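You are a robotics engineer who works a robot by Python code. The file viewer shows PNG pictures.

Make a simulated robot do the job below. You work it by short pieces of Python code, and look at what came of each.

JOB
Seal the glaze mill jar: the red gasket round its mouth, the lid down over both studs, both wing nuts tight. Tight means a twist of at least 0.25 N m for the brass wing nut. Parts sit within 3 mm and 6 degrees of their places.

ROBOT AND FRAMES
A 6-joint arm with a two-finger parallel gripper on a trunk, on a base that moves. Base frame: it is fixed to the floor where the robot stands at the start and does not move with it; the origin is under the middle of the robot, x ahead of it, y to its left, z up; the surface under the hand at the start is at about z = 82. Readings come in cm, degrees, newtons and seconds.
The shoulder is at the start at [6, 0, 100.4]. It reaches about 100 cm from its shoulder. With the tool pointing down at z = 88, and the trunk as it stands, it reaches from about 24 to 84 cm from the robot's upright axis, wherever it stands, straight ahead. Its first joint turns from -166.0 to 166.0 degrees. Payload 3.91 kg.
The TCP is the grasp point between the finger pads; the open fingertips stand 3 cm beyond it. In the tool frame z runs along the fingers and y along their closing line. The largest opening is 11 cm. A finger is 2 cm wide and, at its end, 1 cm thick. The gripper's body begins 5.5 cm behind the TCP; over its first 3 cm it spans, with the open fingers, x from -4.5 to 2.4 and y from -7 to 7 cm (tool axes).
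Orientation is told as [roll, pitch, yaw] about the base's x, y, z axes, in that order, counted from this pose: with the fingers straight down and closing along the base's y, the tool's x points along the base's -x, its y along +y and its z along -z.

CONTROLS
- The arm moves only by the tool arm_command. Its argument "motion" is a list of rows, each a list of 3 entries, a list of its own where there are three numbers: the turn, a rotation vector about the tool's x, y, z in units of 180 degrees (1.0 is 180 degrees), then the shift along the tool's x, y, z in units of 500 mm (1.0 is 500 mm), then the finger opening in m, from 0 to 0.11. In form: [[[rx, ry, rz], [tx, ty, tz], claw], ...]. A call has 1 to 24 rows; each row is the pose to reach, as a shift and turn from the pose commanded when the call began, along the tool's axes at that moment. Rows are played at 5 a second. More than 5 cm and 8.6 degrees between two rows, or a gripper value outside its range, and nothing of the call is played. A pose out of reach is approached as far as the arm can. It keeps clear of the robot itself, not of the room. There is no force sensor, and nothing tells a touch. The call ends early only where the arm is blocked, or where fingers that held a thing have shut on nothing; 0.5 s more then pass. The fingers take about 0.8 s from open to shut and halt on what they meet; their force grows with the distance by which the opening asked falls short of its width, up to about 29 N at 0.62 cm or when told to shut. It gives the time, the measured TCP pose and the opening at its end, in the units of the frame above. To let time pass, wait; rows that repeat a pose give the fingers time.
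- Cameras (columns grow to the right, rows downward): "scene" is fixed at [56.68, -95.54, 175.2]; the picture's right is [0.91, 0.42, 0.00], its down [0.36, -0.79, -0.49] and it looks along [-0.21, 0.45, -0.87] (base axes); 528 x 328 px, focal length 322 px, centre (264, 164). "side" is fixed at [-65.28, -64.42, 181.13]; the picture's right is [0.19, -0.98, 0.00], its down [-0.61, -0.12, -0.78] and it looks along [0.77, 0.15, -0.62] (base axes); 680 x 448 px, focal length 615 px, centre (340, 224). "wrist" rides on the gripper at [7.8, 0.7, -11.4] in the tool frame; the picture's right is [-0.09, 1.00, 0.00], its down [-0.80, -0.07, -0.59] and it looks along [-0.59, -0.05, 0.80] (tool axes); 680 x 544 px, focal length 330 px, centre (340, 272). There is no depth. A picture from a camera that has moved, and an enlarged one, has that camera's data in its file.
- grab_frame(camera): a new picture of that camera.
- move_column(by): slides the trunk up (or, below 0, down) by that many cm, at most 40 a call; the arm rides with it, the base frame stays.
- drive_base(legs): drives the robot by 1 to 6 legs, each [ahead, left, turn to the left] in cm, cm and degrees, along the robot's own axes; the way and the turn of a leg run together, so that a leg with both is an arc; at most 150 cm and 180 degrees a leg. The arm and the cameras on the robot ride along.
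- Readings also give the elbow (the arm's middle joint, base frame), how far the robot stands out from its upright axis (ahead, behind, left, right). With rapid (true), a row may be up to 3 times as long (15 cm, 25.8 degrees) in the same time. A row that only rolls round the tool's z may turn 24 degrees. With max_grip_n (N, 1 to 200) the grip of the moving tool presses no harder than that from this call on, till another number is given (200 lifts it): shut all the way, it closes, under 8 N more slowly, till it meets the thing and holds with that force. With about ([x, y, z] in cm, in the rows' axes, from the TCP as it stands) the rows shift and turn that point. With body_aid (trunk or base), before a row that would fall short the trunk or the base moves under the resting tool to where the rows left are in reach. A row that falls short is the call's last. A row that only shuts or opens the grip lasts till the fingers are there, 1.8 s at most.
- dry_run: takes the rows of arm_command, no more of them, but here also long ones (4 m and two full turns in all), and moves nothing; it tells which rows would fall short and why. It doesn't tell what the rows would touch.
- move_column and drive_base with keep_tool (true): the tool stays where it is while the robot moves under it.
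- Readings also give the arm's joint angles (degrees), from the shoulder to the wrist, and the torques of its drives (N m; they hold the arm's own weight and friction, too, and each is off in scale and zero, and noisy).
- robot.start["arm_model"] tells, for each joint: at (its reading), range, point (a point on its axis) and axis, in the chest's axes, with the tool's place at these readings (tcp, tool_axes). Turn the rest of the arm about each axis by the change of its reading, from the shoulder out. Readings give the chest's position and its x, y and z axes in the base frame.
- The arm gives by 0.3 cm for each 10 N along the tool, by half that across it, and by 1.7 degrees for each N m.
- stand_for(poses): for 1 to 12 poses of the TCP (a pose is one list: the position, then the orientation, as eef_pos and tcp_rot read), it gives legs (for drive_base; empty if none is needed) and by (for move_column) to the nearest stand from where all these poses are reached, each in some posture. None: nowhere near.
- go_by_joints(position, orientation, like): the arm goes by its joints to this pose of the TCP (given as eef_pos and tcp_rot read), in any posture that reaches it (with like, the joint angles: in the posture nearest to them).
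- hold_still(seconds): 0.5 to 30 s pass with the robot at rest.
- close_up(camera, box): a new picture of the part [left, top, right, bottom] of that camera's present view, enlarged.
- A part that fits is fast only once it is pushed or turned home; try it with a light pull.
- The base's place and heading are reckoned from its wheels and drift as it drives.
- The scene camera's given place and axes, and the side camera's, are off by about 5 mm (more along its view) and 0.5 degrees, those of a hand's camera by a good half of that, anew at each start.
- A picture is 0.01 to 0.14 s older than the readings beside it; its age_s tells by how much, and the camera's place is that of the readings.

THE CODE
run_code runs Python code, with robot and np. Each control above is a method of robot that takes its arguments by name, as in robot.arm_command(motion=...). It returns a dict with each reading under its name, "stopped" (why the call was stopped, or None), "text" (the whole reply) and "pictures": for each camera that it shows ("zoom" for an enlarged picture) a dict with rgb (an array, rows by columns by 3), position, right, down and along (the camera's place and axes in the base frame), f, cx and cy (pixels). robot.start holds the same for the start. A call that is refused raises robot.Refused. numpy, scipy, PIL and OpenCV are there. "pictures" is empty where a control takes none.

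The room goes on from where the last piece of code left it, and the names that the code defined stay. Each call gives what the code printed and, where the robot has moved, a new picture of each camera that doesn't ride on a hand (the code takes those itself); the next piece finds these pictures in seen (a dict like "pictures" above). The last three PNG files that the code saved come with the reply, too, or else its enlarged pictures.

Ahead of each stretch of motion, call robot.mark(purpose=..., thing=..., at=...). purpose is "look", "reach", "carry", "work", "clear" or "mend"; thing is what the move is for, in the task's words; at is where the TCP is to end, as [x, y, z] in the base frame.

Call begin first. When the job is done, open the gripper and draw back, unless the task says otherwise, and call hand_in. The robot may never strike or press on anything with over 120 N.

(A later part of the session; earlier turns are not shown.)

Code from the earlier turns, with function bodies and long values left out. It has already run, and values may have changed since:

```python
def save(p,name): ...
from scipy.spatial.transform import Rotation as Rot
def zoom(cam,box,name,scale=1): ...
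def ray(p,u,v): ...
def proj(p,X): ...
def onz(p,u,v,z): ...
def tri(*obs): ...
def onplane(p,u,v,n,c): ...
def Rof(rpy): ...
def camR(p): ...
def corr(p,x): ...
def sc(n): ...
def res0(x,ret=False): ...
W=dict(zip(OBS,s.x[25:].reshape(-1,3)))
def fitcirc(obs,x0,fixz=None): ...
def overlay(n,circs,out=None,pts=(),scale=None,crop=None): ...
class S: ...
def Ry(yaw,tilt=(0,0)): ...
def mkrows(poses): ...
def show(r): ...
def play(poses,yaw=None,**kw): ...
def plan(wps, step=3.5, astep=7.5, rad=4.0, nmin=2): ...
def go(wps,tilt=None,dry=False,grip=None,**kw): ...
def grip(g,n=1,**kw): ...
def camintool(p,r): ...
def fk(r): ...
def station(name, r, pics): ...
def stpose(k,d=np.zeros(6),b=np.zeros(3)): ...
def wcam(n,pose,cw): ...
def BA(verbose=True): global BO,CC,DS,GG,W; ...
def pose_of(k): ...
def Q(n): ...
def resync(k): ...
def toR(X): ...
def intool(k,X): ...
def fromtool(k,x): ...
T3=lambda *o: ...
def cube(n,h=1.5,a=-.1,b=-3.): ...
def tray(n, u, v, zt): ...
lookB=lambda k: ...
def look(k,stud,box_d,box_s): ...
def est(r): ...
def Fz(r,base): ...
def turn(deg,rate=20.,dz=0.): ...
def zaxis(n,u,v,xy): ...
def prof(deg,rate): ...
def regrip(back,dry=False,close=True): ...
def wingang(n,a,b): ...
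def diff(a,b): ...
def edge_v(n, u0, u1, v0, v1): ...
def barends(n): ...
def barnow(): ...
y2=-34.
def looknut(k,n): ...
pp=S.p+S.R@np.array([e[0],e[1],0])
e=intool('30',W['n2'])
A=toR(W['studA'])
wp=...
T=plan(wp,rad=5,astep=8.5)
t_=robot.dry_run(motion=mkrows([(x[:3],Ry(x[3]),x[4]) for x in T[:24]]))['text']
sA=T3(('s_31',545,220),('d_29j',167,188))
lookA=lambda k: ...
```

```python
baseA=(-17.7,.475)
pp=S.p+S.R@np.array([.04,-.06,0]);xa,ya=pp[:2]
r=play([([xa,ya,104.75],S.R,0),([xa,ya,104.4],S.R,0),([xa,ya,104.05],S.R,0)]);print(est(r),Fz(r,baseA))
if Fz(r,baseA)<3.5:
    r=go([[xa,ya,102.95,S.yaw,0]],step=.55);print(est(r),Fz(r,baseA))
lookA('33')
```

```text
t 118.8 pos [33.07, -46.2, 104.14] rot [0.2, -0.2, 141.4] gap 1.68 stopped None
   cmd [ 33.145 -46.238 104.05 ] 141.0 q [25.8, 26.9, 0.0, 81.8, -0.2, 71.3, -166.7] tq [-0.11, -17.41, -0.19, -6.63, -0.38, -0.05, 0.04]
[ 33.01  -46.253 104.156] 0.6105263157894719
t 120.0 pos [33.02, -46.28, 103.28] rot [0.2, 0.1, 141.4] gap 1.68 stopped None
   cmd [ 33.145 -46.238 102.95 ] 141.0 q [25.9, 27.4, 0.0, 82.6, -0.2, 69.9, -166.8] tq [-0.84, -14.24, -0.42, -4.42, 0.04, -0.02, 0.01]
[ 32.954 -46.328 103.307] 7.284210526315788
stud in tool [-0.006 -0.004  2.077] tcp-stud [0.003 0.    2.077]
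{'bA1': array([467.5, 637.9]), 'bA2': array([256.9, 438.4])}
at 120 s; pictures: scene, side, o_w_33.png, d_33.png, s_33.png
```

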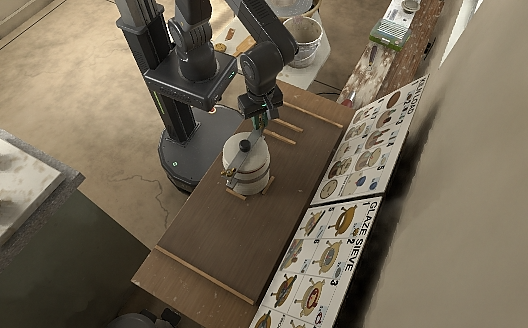

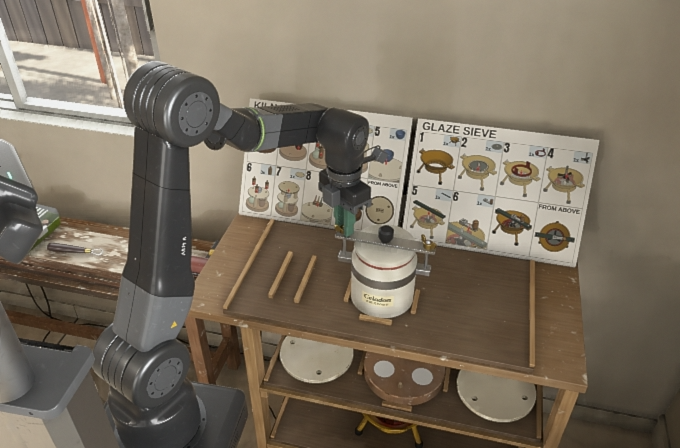

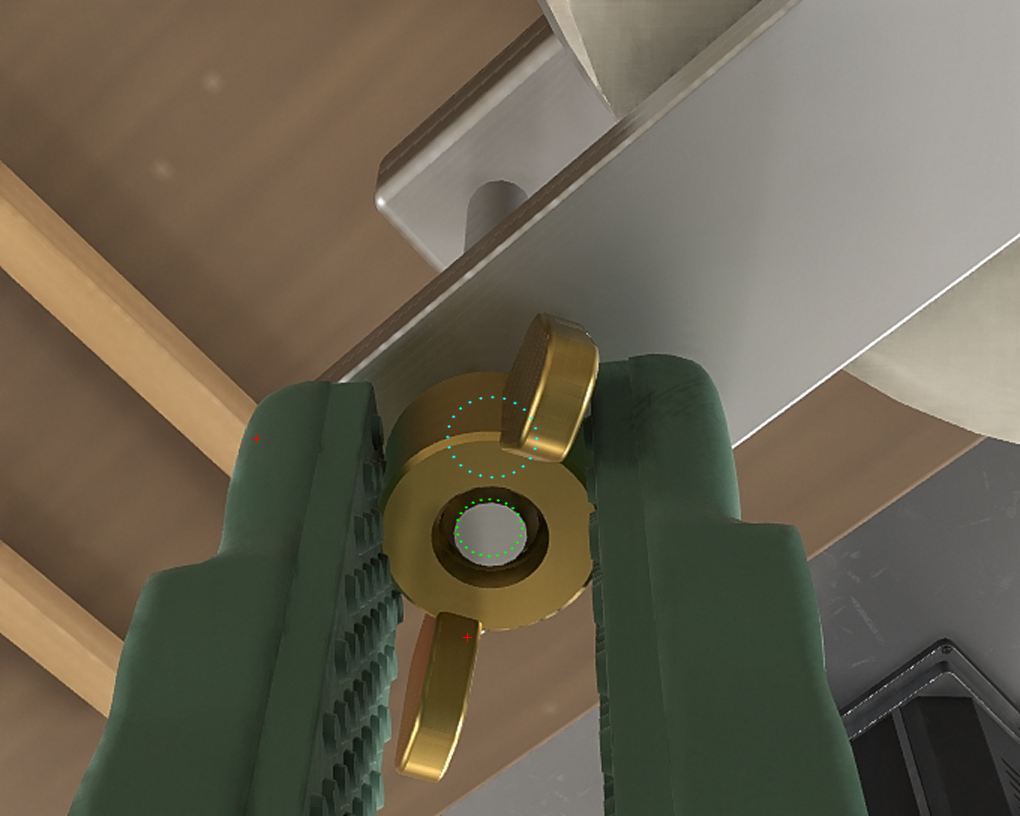

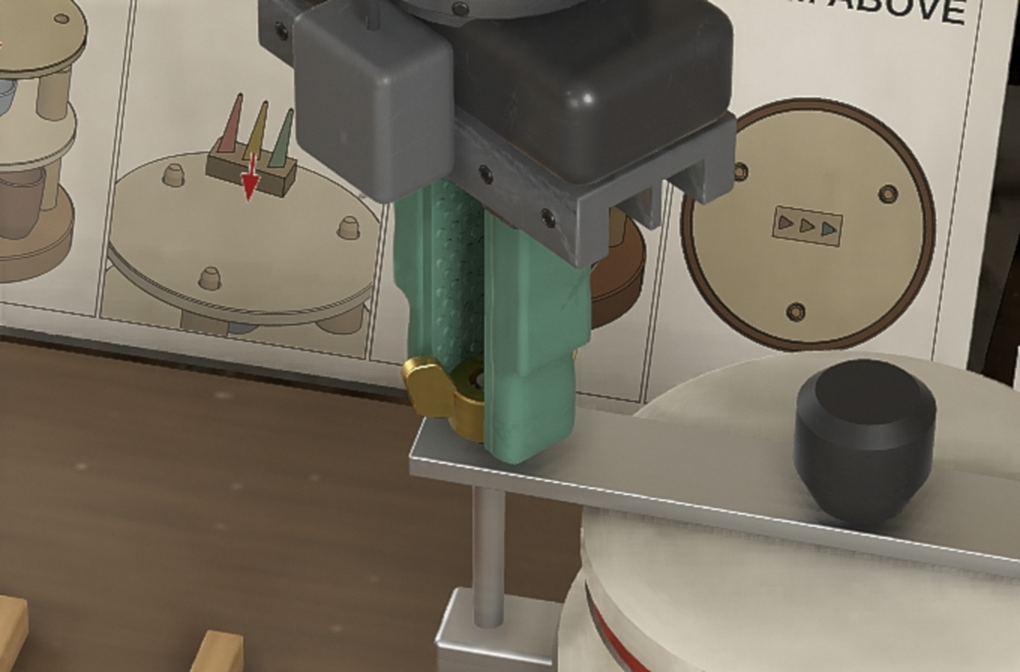

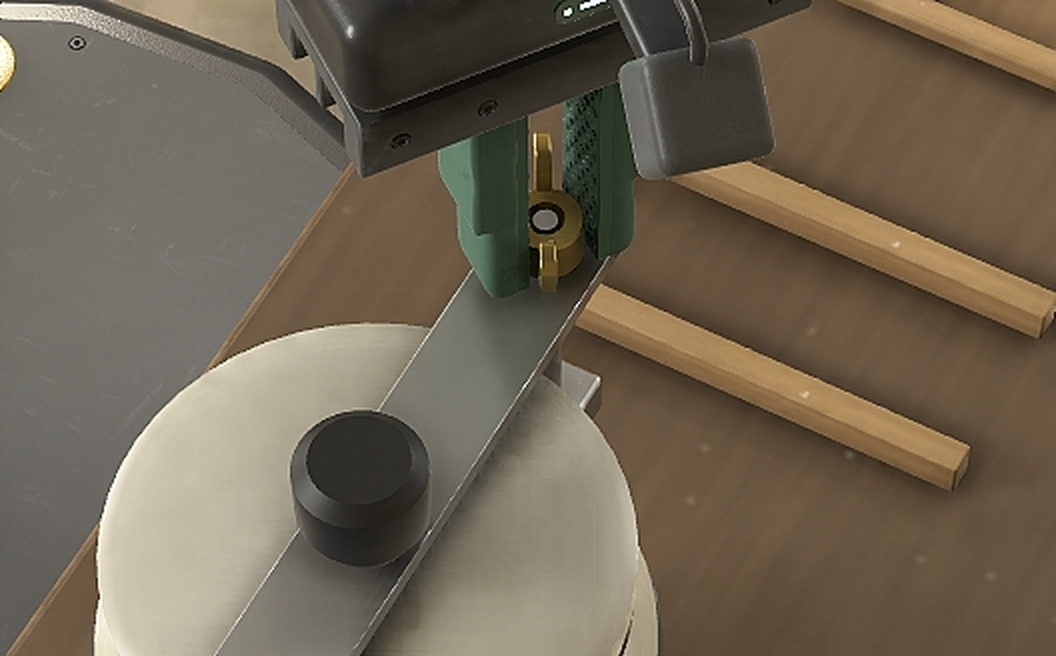

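```python
def turn2(deg,shift=(0,0,0),rate=23.5):
    sh=(S.R.T@np.array(shift,float)/50).tolist()
    ang=[8.]+list(8+prof(deg-8,rate))
    r=robot.arm_command(motion=[[[0,0,float(a/180)],sh,S.g/100] for a in ang])
    S.p=S.p+np.array(shift);S.R=S.R@Rot.from_euler('z',deg,degrees=True).as_matrix();S.yaw-=deg;S.r=r;show(r)
    print('   est',est(r),'lag',round((r['tcp_rot'][2]-S.yaw+180)%360-180,2),'twist',r['joint torques'][6])
    if r['stopped']:print(r['text'])
    return r
robot.mark(purpose='work',thing='second wing nut',at=[A[0],A[1],102.95])
r=turn2(336,(-.07,-.03,.08));totA=336
lookA('34')
```

```text
t 123.6 pos [33.01, -46.3, 103.24] rot [0.1, 0.0, 165.0] gap 1.68 stopped None
   cmd [ 33.075 -46.268 103.03 ] -195.0 q [25.9, 27.4, 0.0, 82.8, -0.1, 69.7, 169.6] tq [0.47, -16.0, -0.42, -4.24, -0.54, 0.45, 0.0]
   est [ 32.953 -46.304 103.209] lag 0.0 twist 0.0
stud in tool [0.059 0.005 1.998] tcp-stud [-0.054  0.023  1.998]
{'bA1': array([382.9, 612.2]), 'bA2': array([269.1, 348.1])}
at 124 s; pictures: scene, side, o_w_34.png, d_34.png, s_34.png
```

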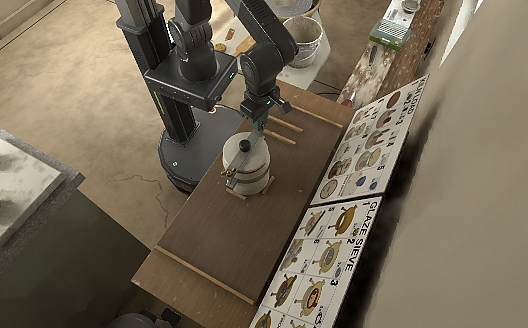

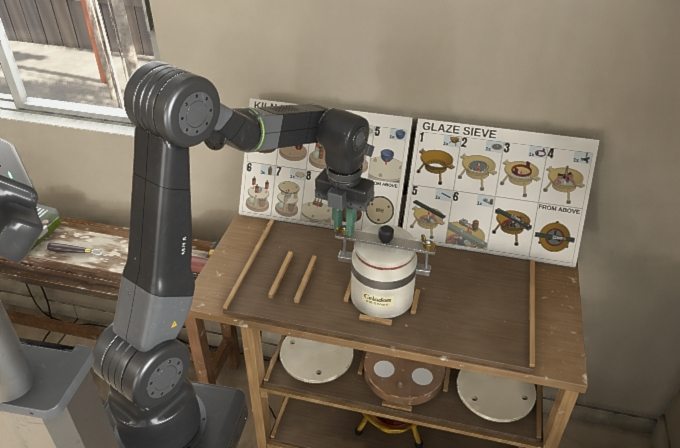

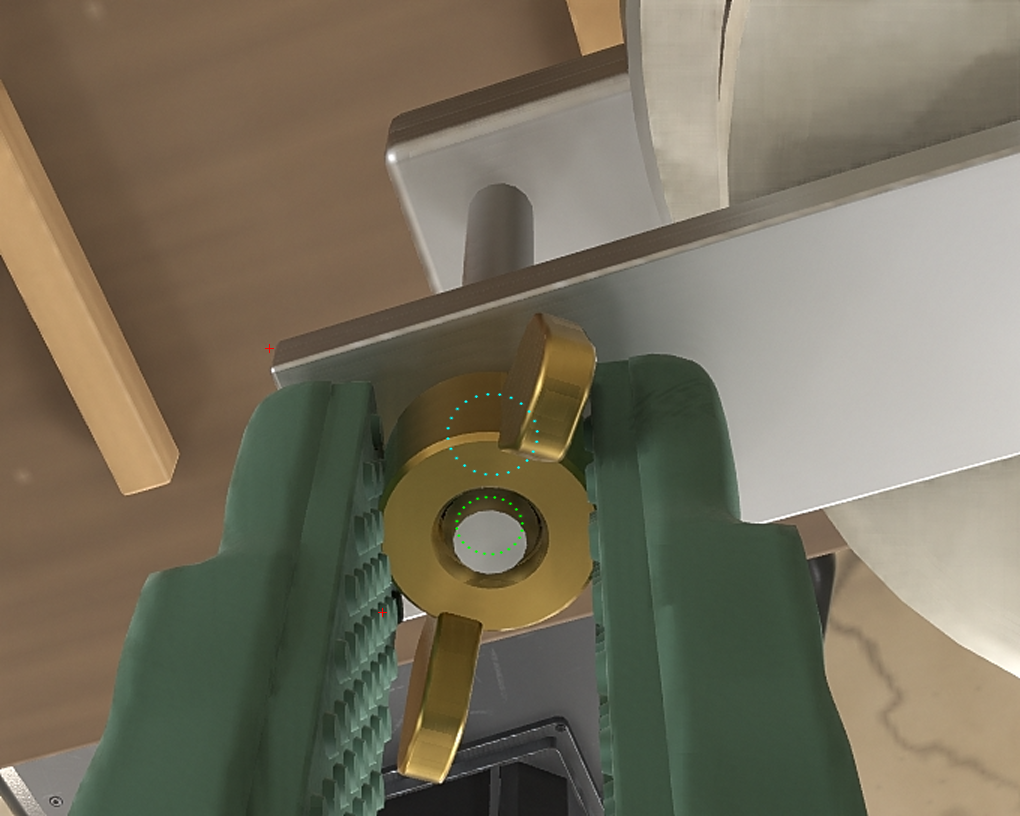

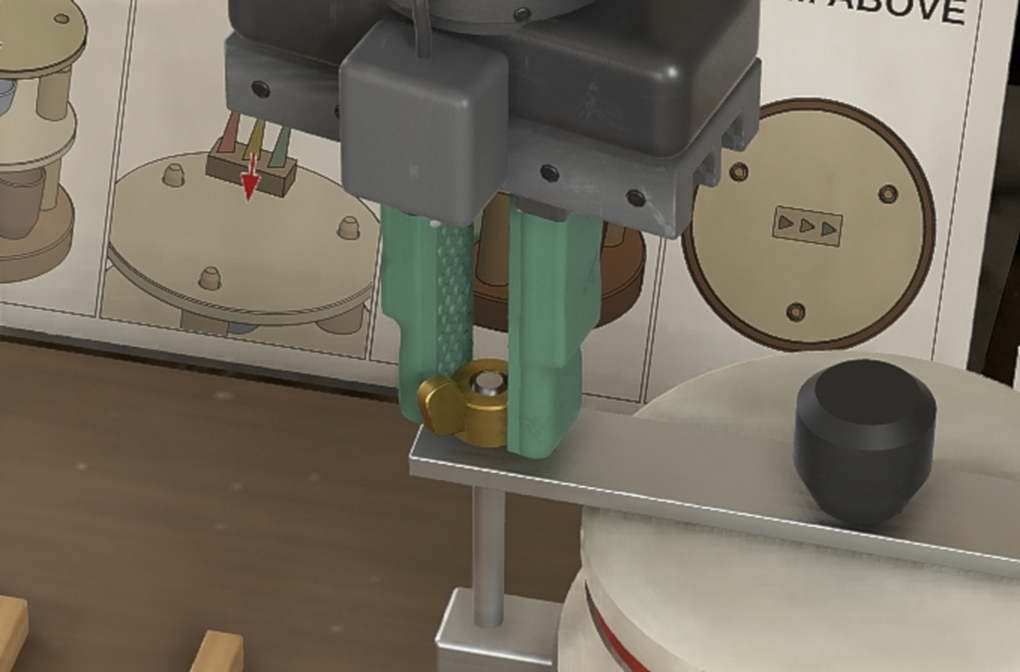

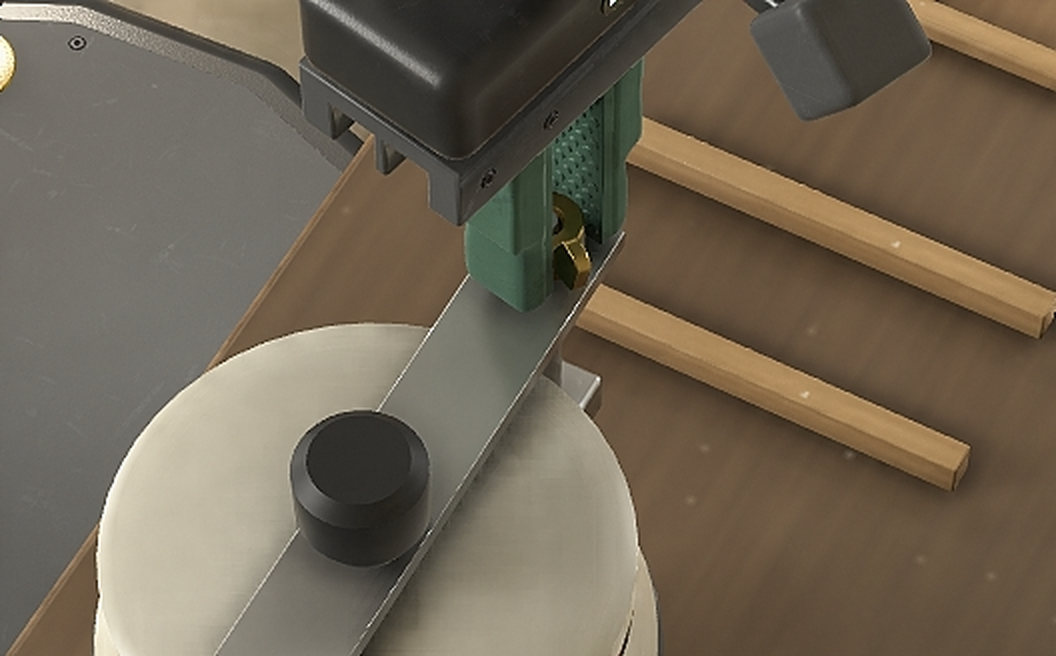

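```python
for back in (338,338):
    r=regrip(back)
    if r['stopped'] or not 1.6<r['finger_gap']<1.85:break
    r=turn(back,rate=23.5);totA+=back
    if r['stopped'] or r['joint torques'][6]>.2:break
print(totA,barnow())
lookA('35')
```

```text
t 128.8 pos [32.89, -46.16, 103.14] rot [-0.2, 0.0, 143.4] gap 1.79 stopped None
   cmd [ 33.075 -46.268 103.03 ] 143.0 q [26.0, 27.4, 0.0, 82.9, 0.1, 69.7, -169.1] tq [0.08, -17.92, -0.23, -7.36, -0.63, -0.31, 0.06]
   est [ 32.836 -46.223 103.125]
t 132.4 pos [32.8, -46.14, 103.03] rot [0.0, -0.1, 165.2] gap 1.79 stopped None
   cmd [ 33.075 -46.268 103.03 ] -195.0 q [26.0, 27.4, 0.0, 83.0, 0.0, 69.5, 169.1] tq [0.5, -19.35, -0.45, -9.0, -0.99, -0.41, 0.05]
   est [ 32.801 -46.226 103.045] lag 0.2 twist 0.05
t 137.8 pos [33.04, -46.32, 103.18] rot [0.3, -0.1, 143.4] gap 1.69 stopped None
   cmd [ 33.075 -46.268 103.03 ] 143.0 q [25.9, 27.5, 0.0, 83.0, -0.2, 69.7, -168.8] tq [0.49, -18.24, -0.5, -7.56, -0.85, -0.36, 0.02]
   est [ 32.895 -46.298 103.093]
t 141.4 pos [33.01, -46.27, 103.03] rot [0.1, 0.0, 165.1] gap 1.66 stopped None
   cmd [ 33.075 -46.268 103.03 ] -195.0 q [25.9, 27.5, 0.0, 83.1, -0.2, 69.4, 169.3] tq [-0.08, -19.65, -0.52, -9.09, -0.95, -0.43, 0.04]
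   est [ 32.906 -46.29  102.986] lag 0.1 twist 0.04
1012 [-0.097  0.019]
stud in tool [0.073 0.025 1.721] tcp-stud [-0.061  0.047  1.721]
{'bA1': array([381.8, 626.5]), 'bA2': array([267.3, 359.5])}
at 141 s; pictures: scene, side, o_w_35.png, d_35.png, s_35.png
```

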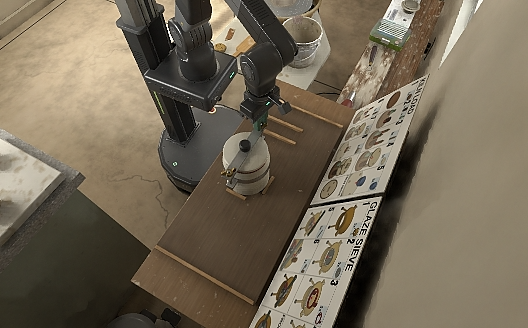

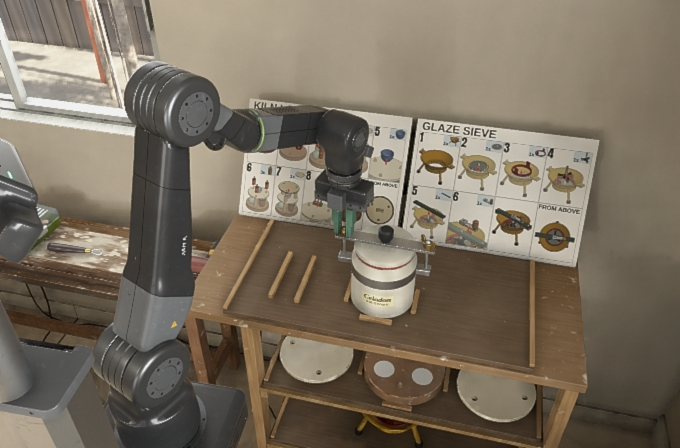

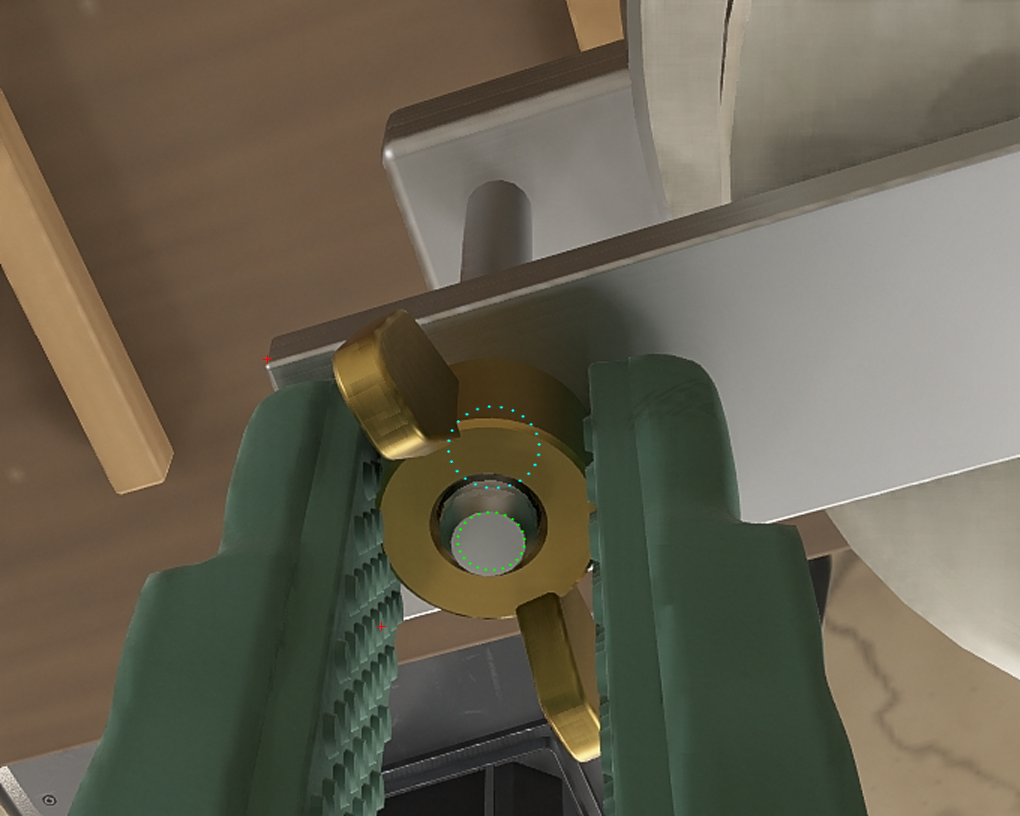

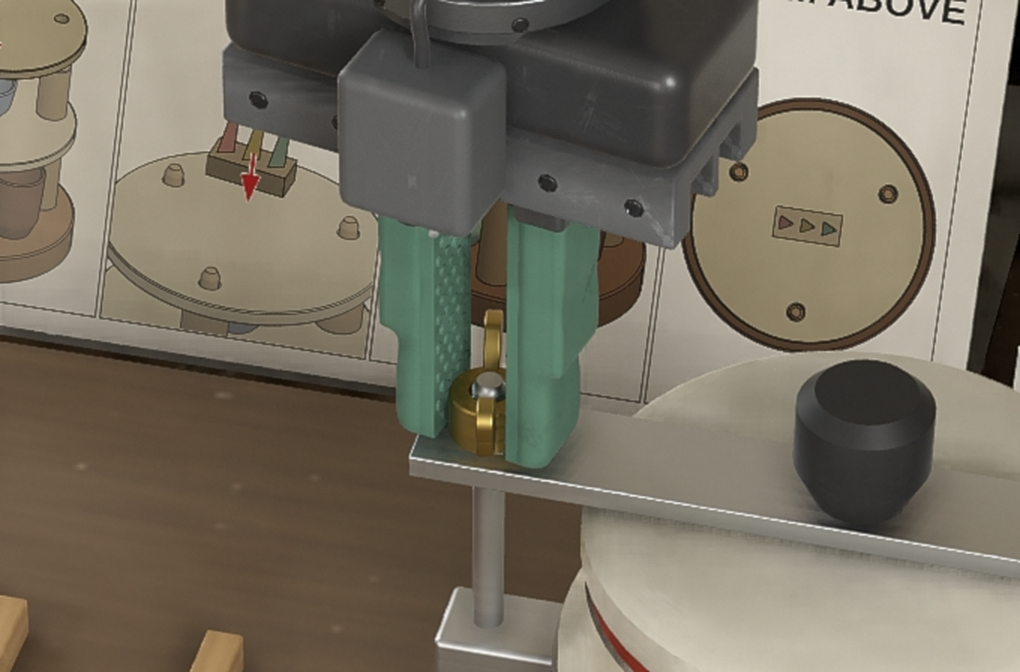

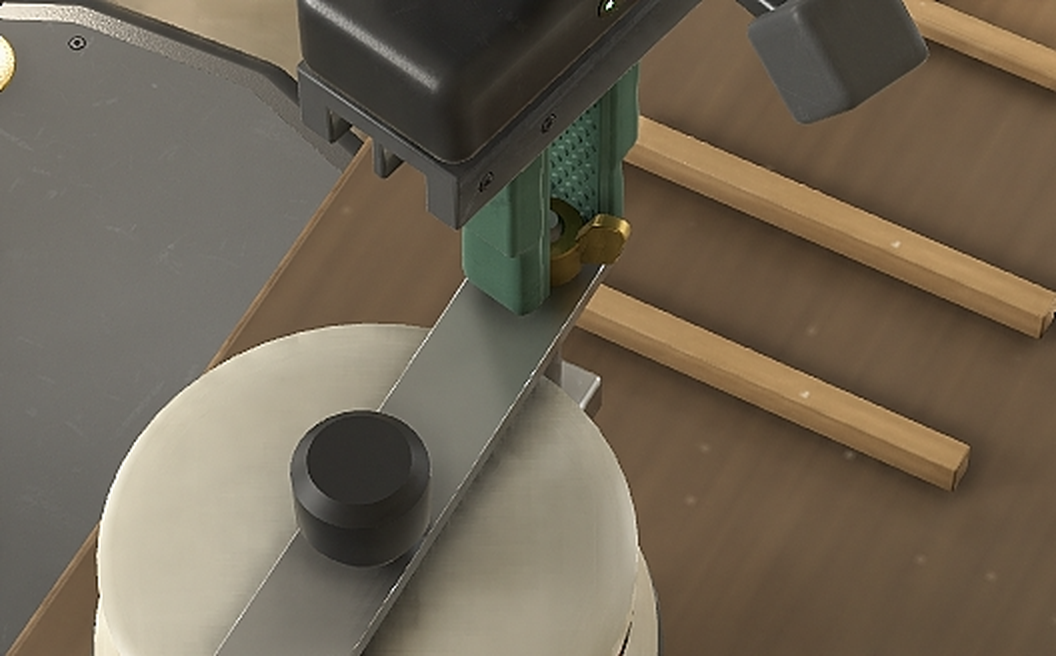

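```python
def regrip2(back,shift=(0,0,0)):
    sh=(S.R.T@np.array(shift,float)/50).tolist()
    ang=[8.]+list(8+prof(back-8,23.5))
    rows=[[[0,0,0],[0,0,0],.055]]+[[[0,0,float(-a/180)],sh,.055] for a in ang]+[[[0,0,-back/180],sh,.055],[[0,0,-back/180],sh,0.]]
    r=robot.arm_command(motion=rows)
    S.p=S.p+np.array(shift);S.R=S.R@Rot.from_euler('z',-back,degrees=True).as_matrix();S.yaw+=back;S.r=r;S.g=0;show(r);print('   est',est(r))
    if r['stopped']:print(r['text'])
    return r
TA=[]
r=regrip2(224,(0,0,-.13))
for d in (112,112):
    r=turn(d,rate=23.5);totA+=d;TA.append((totA,r['joint torques'][6]));print('   bar',barnow())
    if r['stopped'] or r['joint torques'][6]>.25:break
lookA('36')
```

```text
t 145.9 pos [33.03, -46.32, 103.02] rot [-0.1, -0.2, 29.4] gap 1.69 stopped None
   cmd [ 33.075 -46.268 102.9  ] 29.0 q [26.1, 27.5, 0.0, 83.0, 0.1, 69.4, -55.1] tq [0.58, -17.8, -0.35, -7.39, -0.63, 0.02, 0.01]
   est [ 32.909 -46.346 102.997]
t 147.5 pos [33.03, -46.24, 102.82] rot [0.2, -0.1, -82.7] gap 1.67 stopped None
   cmd [ 33.075 -46.268 102.9  ] -83.0 q [26.0, 27.5, 0.0, 83.1, 0.0, 69.2, 57.1] tq [1.55, -18.12, -0.26, -6.92, -1.27, 0.27, 0.1]
   est [ 32.954 -46.274 102.87 ] lag 0.3 twist 0.1
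   bar [-0.077  0.019]
t 149.2 pos [33.12, -46.27, 102.95] rot [-0.1, 0.0, 165.3] gap 1.67 stopped None
   cmd [ 33.075 -46.268 102.9  ] -195.0 q [25.9, 27.6, 0.0, 83.0, -0.1, 69.3, 169.1] tq [1.42, -18.09, -0.16, -5.9, -0.63, 0.58, 0.1]
   est [ 33.027 -46.301 102.917] lag 0.3 twist 0.1
   bar [-0.04   0.016]
stud in tool [0.016 0.024 1.664] tcp-stud [-0.008  0.027  1.664]
{'bA1': array([382.1, 634.6]), 'bA2': array([268.3, 367.9])}
at 149 s; pictures: scene, side, o_w_36.png, d_36.png, s_36.png
```

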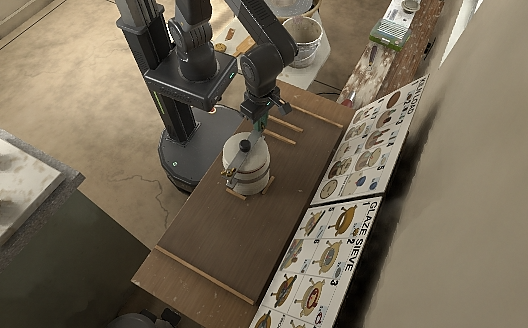

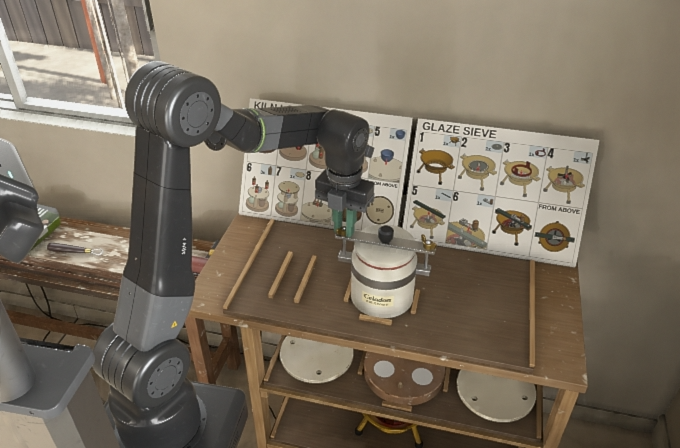

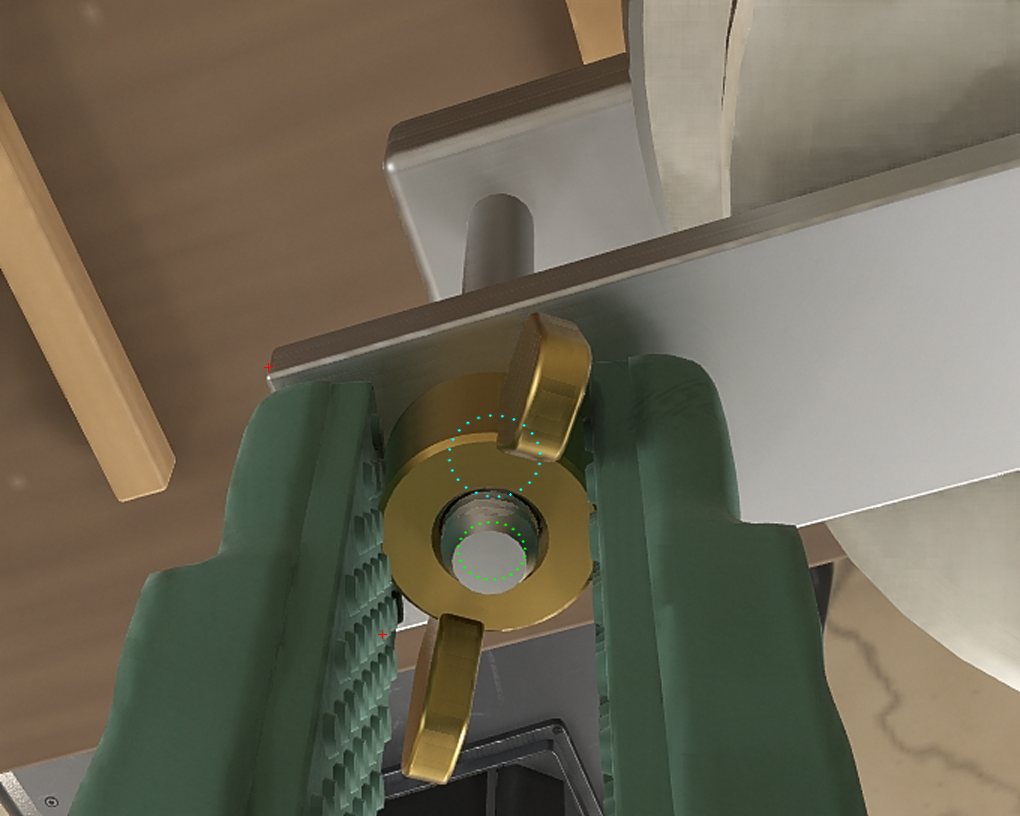

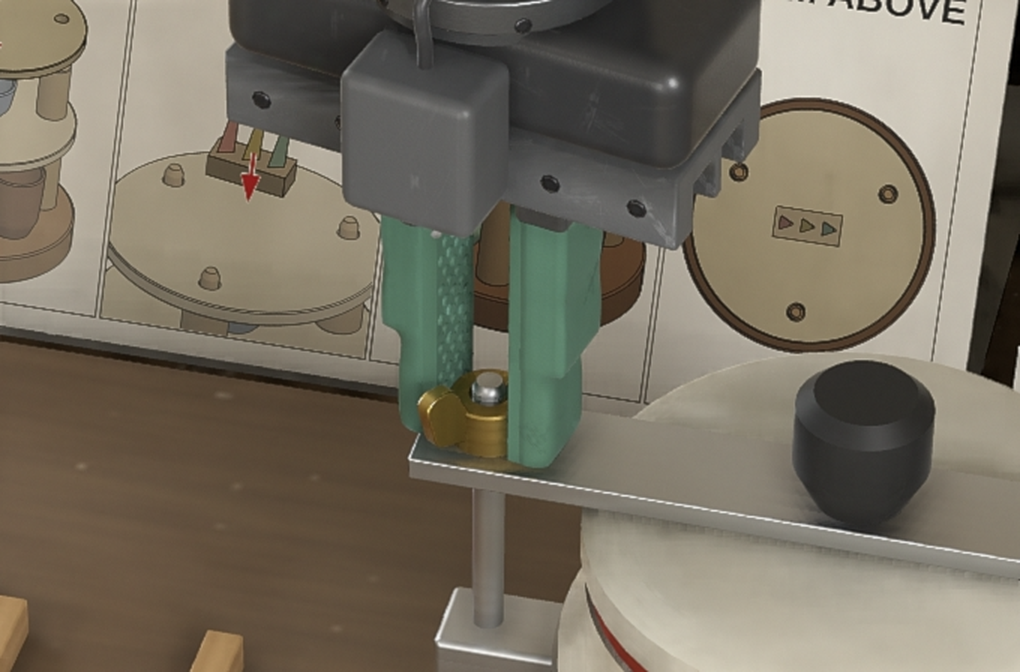

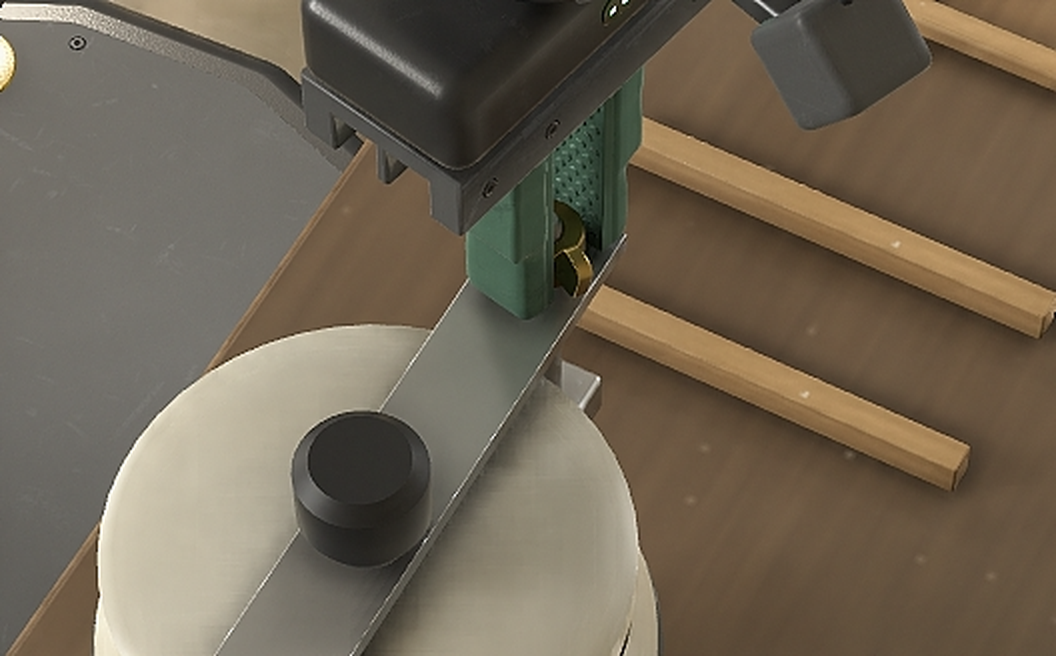

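```python
r=regrip(338)
for d in (100,60,45,40,30,25,20,18):
    r=turn(d,rate=20);totA+=d;TA.append((totA,r['joint torques'][6]));print('   bar',barnow())
    if r['stopped'] or r['joint torques'][6]>.3:break
print(TA)
lookA('37')
```

```text
t 154.8 pos [32.93, -46.28, 103.04] rot [0.0, 0.3, 143.4] gap 1.79 stopped None
   cmd [ 33.075 -46.268 102.9  ] 143.0 q [25.9, 27.4, 0.0, 83.2, -0.2, 69.1, -168.9] tq [1.71, -17.84, -0.28, -6.78, -1.23, 0.07, 0.03]
   est [ 32.893 -46.285 103.003]
t 156.4 pos [32.92, -46.26, 103.03] rot [-0.1, 0.2, 43.2] gap 1.7 stopped None
   cmd [ 33.075 -46.268 102.9  ] 43.0 q [25.9, 27.4, 0.0, 83.2, -0.2, 69.2, -68.7] tq [0.58, -17.95, -0.33, -5.96, -0.86, 0.73, 0.16]
   est [ 32.875 -46.285 102.992] lag 0.2 twist 0.16
   bar [-0.052  0.017]
t 157.6 pos [32.93, -46.27, 103.01] rot [-0.1, 0.0, -16.5] gap 1.7 stopped None
   cmd [ 33.075 -46.268 102.9  ] -17.0 q [25.9, 27.6, 0.0, 83.0, -0.1, 69.3, -9.0] tq [0.74, -18.08, -0.47, -7.84, -0.45, -0.11, 0.13]
   est [ 32.908 -46.292 102.96 ] lag 0.5 twist 0.13
   bar [-0.012  0.014]
t 158.9 pos [32.9, -46.23, 103.0] rot [-0.1, -0.1, -61.4] gap 1.73 stopped None
   cmd [ 33.075 -46.268 102.9  ] -62.0 q [25.9, 27.4, 0.0, 83.2, -0.1, 69.1, 35.9] tq [1.71, -18.13, -0.32, -6.31, -0.88, 0.17, 0.31]
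   est [ 32.888 -46.252 102.974] lag 0.6 twist 0.31
   bar [-0.002  0.016]
[(1124, 0.1), (1236, 0.1), (1336, 0.16), (1396, 0.13), (1441, 0.31)]
stud in tool [-0.156  0.058  1.731] tcp-stud [-0.127  0.115  1.731]
{'bA1': array([430.8, 265.3]), 'bA2': array([727.2, 394.7])}
at 159 s; pictures: scene, side, o_w_37.png, d_37.png, s_37.png
```

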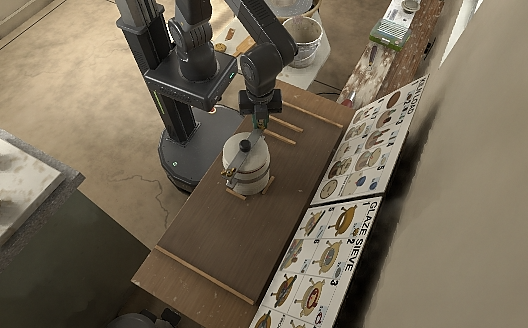

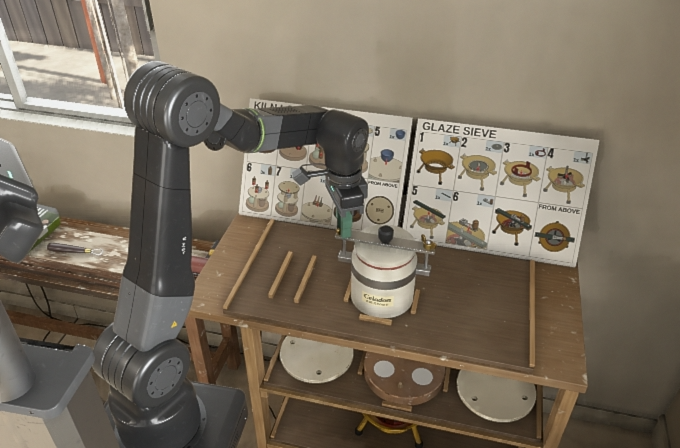

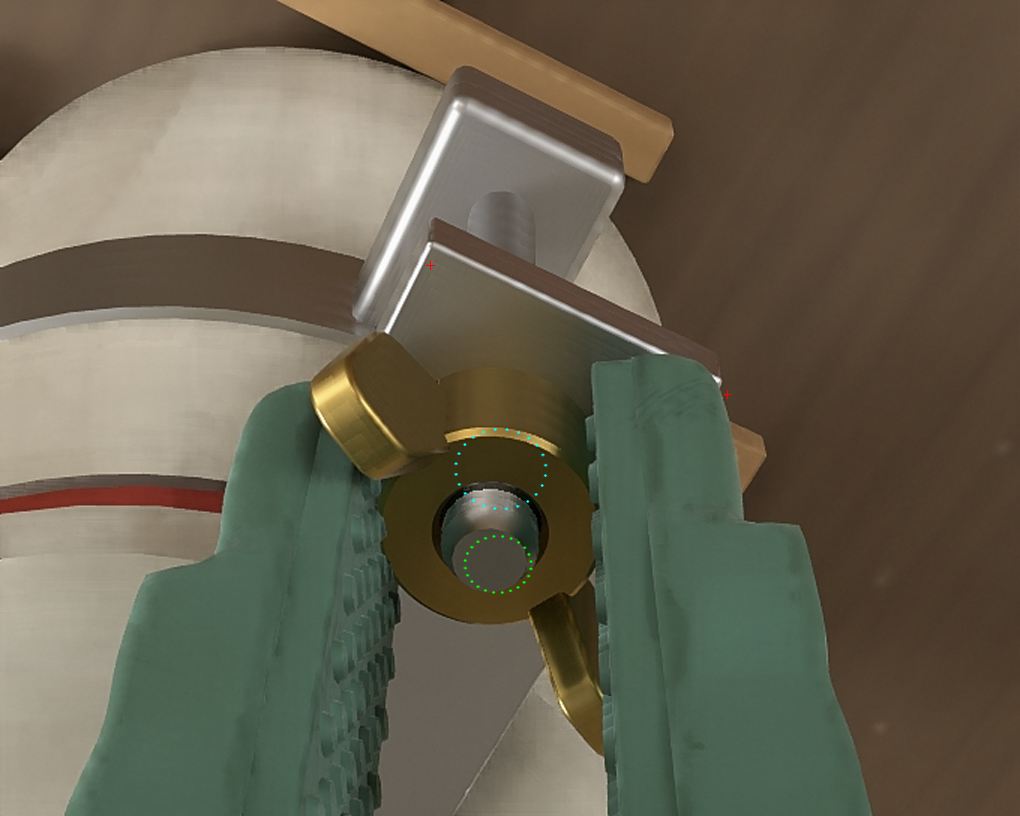

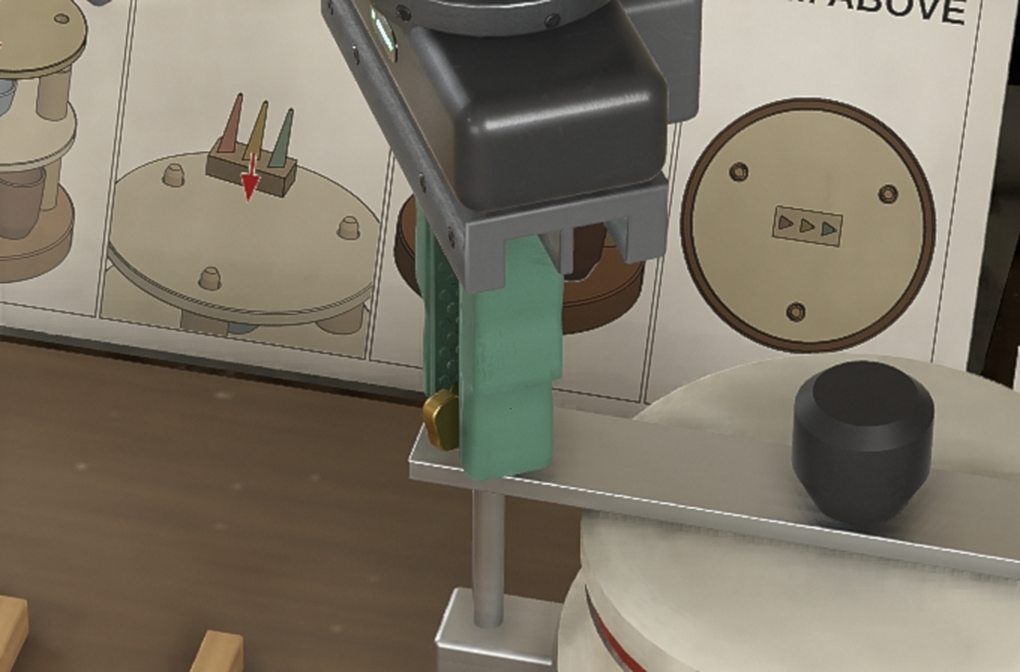

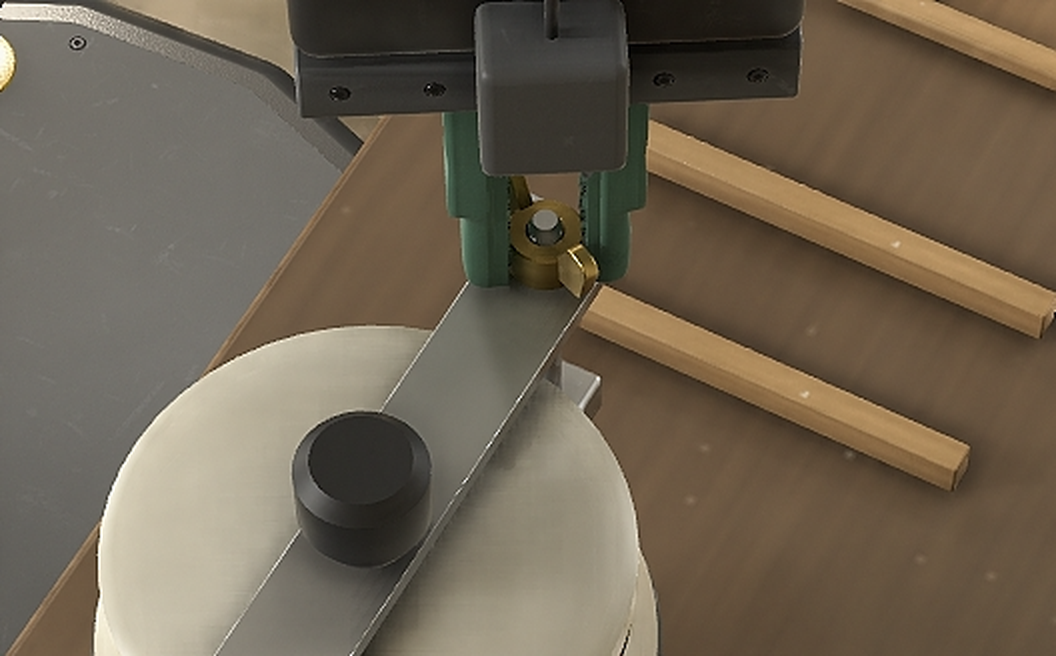

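```python
for d in (12,12,12,12,12):
    r=turn(d,rate=8);totA+=d;TA.append((totA,r['joint torques'][6],r['finger_gap']));print('   bar',barnow())
    if r['stopped'] or r['joint torques'][6]>.52 or r['finger_gap']>1.95:break
print(TA)
lookA('38')
```

```text
t 159.8 pos [32.91, -46.25, 102.99] rot [0.1, 0.0, -73.1] gap 1.71 stopped None
   cmd [ 33.075 -46.268 102.9  ] -74.0 q [26.0, 27.5, 0.0, 83.1, 0.0, 69.2, 47.5] tq [1.96, -17.8, -0.09, -6.77, -1.06, 0.34, 0.26]
   est [ 32.887 -46.281 102.954] lag 0.9 twist 0.26
   bar [0.017 0.016]
t 160.6 pos [32.92, -46.26, 102.99] rot [0.1, 0.1, -84.9] gap 1.75 stopped None
   cmd [ 33.075 -46.268 102.9  ] -86.0 q [26.0, 27.6, 0.0, 83.0, 0.1, 69.3, 59.2] tq [0.49, -17.76, -0.26, -7.91, -0.84, -0.1, 0.34]
   est [ 32.897 -46.285 102.938] lag 1.1 twist 0.34
   bar [-0.083  0.016]
t 161.5 pos [32.92, -46.26, 102.99] rot [0.1, 0.2, -97.0] gap 1.76 stopped None
   cmd [ 33.075 -46.268 102.9  ] -98.0 q [26.0, 27.5, 0.0, 83.1, 0.1, 69.2, 71.5] tq [0.75, -18.74, -0.42, -5.89, -0.45, 0.61, 0.57]
   est [ 32.901 -46.293 102.942] lag 1.0 twist 0.57
   bar [-0.165  0.017]
[(1124, 0.1), (1236, 0.1), (1336, 0.16), (1396, 0.13), (1441, 0.31), (1453, 0.26, 1.71), (1465, 0.34, 1.75), (1477, 0.57, 1.76)]
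stud in tool [-0.032  0.093  1.692] tcp-stud [-0.092  0.041  1.692]
{'bA1': array([308.8, 332.4]), 'bA2': array([639. , 272.6])}
at 161 s; pictures: scene, side, o_w_38.png, d_38.png, s_38.png
```

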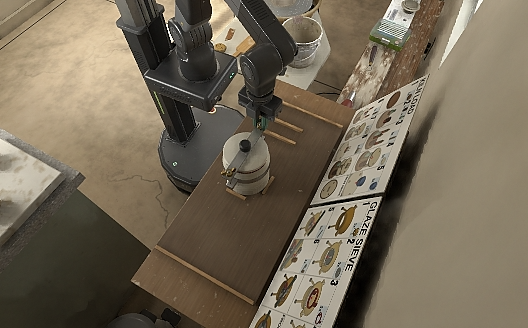

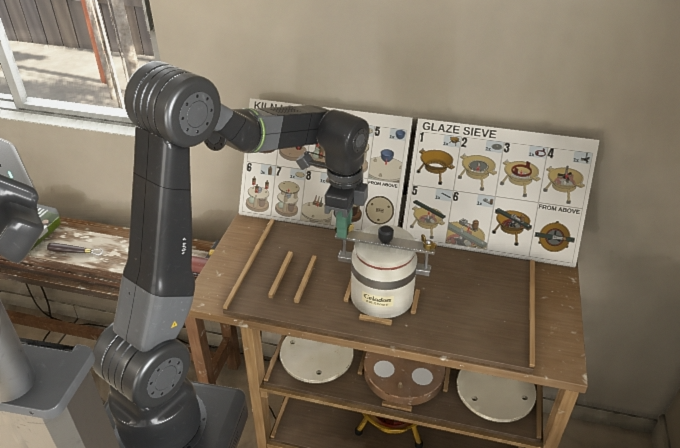

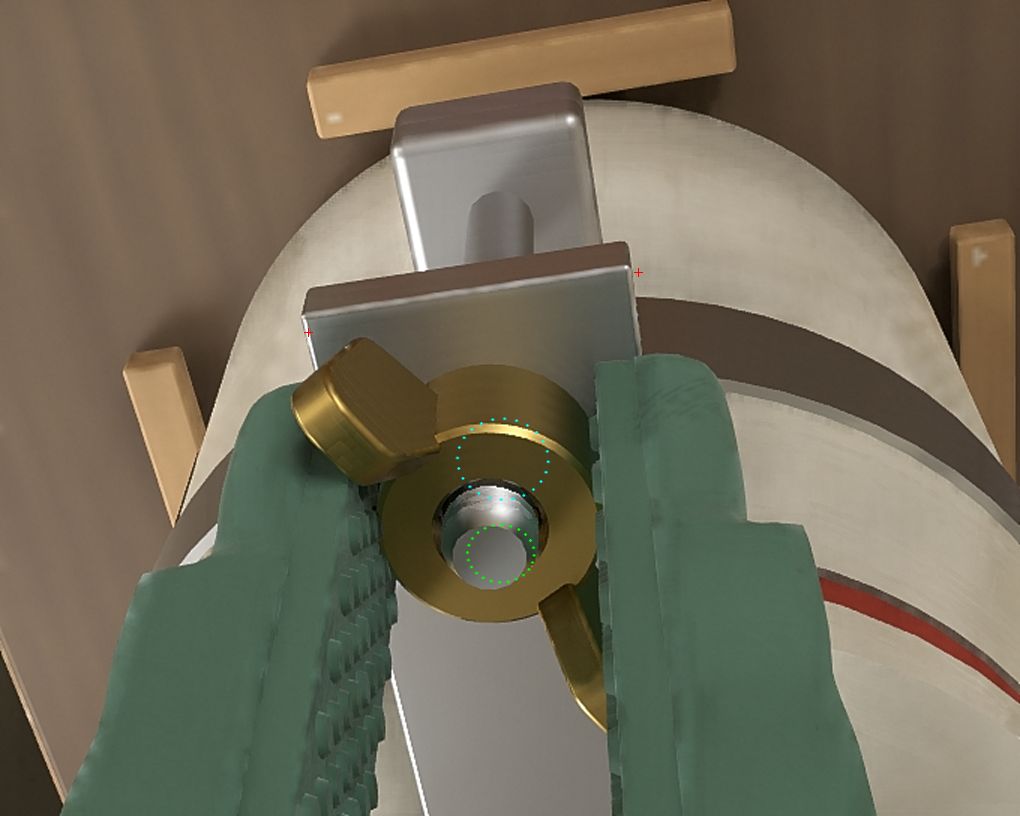

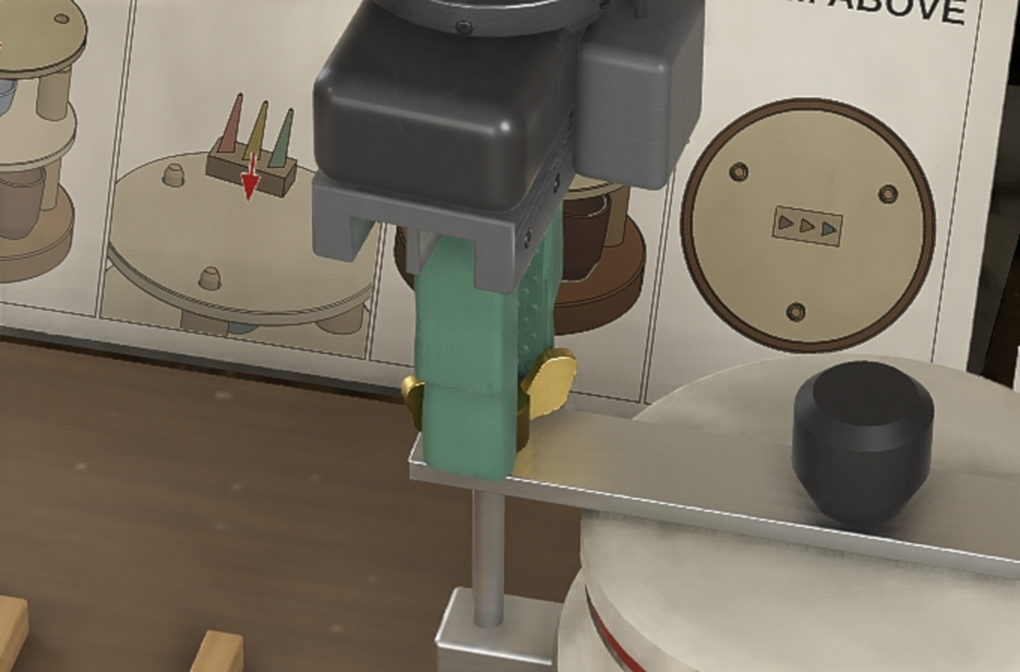

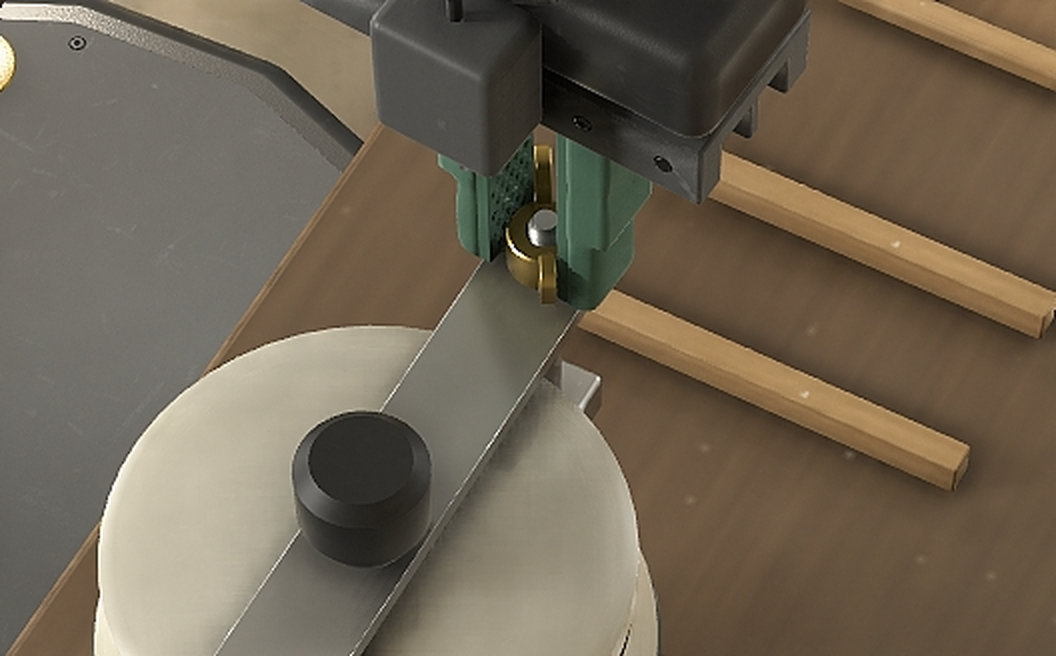

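```python
r=turn(8,rate=5);totA+=8;TA.append((totA,r['joint torques'][6],r['finger_gap']))
lookA('39')
```

```text
t 162.3 pos [33.2, -46.29, 102.94] rot [0.2, -0.1, -103.4] gap 1.93 stopped None
   cmd [ 33.075 -46.268 102.9  ] -106.0 q [25.9, 27.6, 0.0, 82.9, 0.0, 69.2, 77.8] tq [1.1, -18.49, -0.25, -4.51, 0.03, 1.07, 1.31]
   est [ 33.132 -46.327 102.928] lag 2.6 twist 1.31
stud in tool [ 0.002 -0.148  1.7  ] tcp-stud [ 0.139 -0.033  1.7  ]
{'bA1': array([265.2, 350.9]), 'bA2': array([584.9, 257.3])}
at 162 s; pictures: scene, side, o_w_39.png, d_39.png, s_39.png
```

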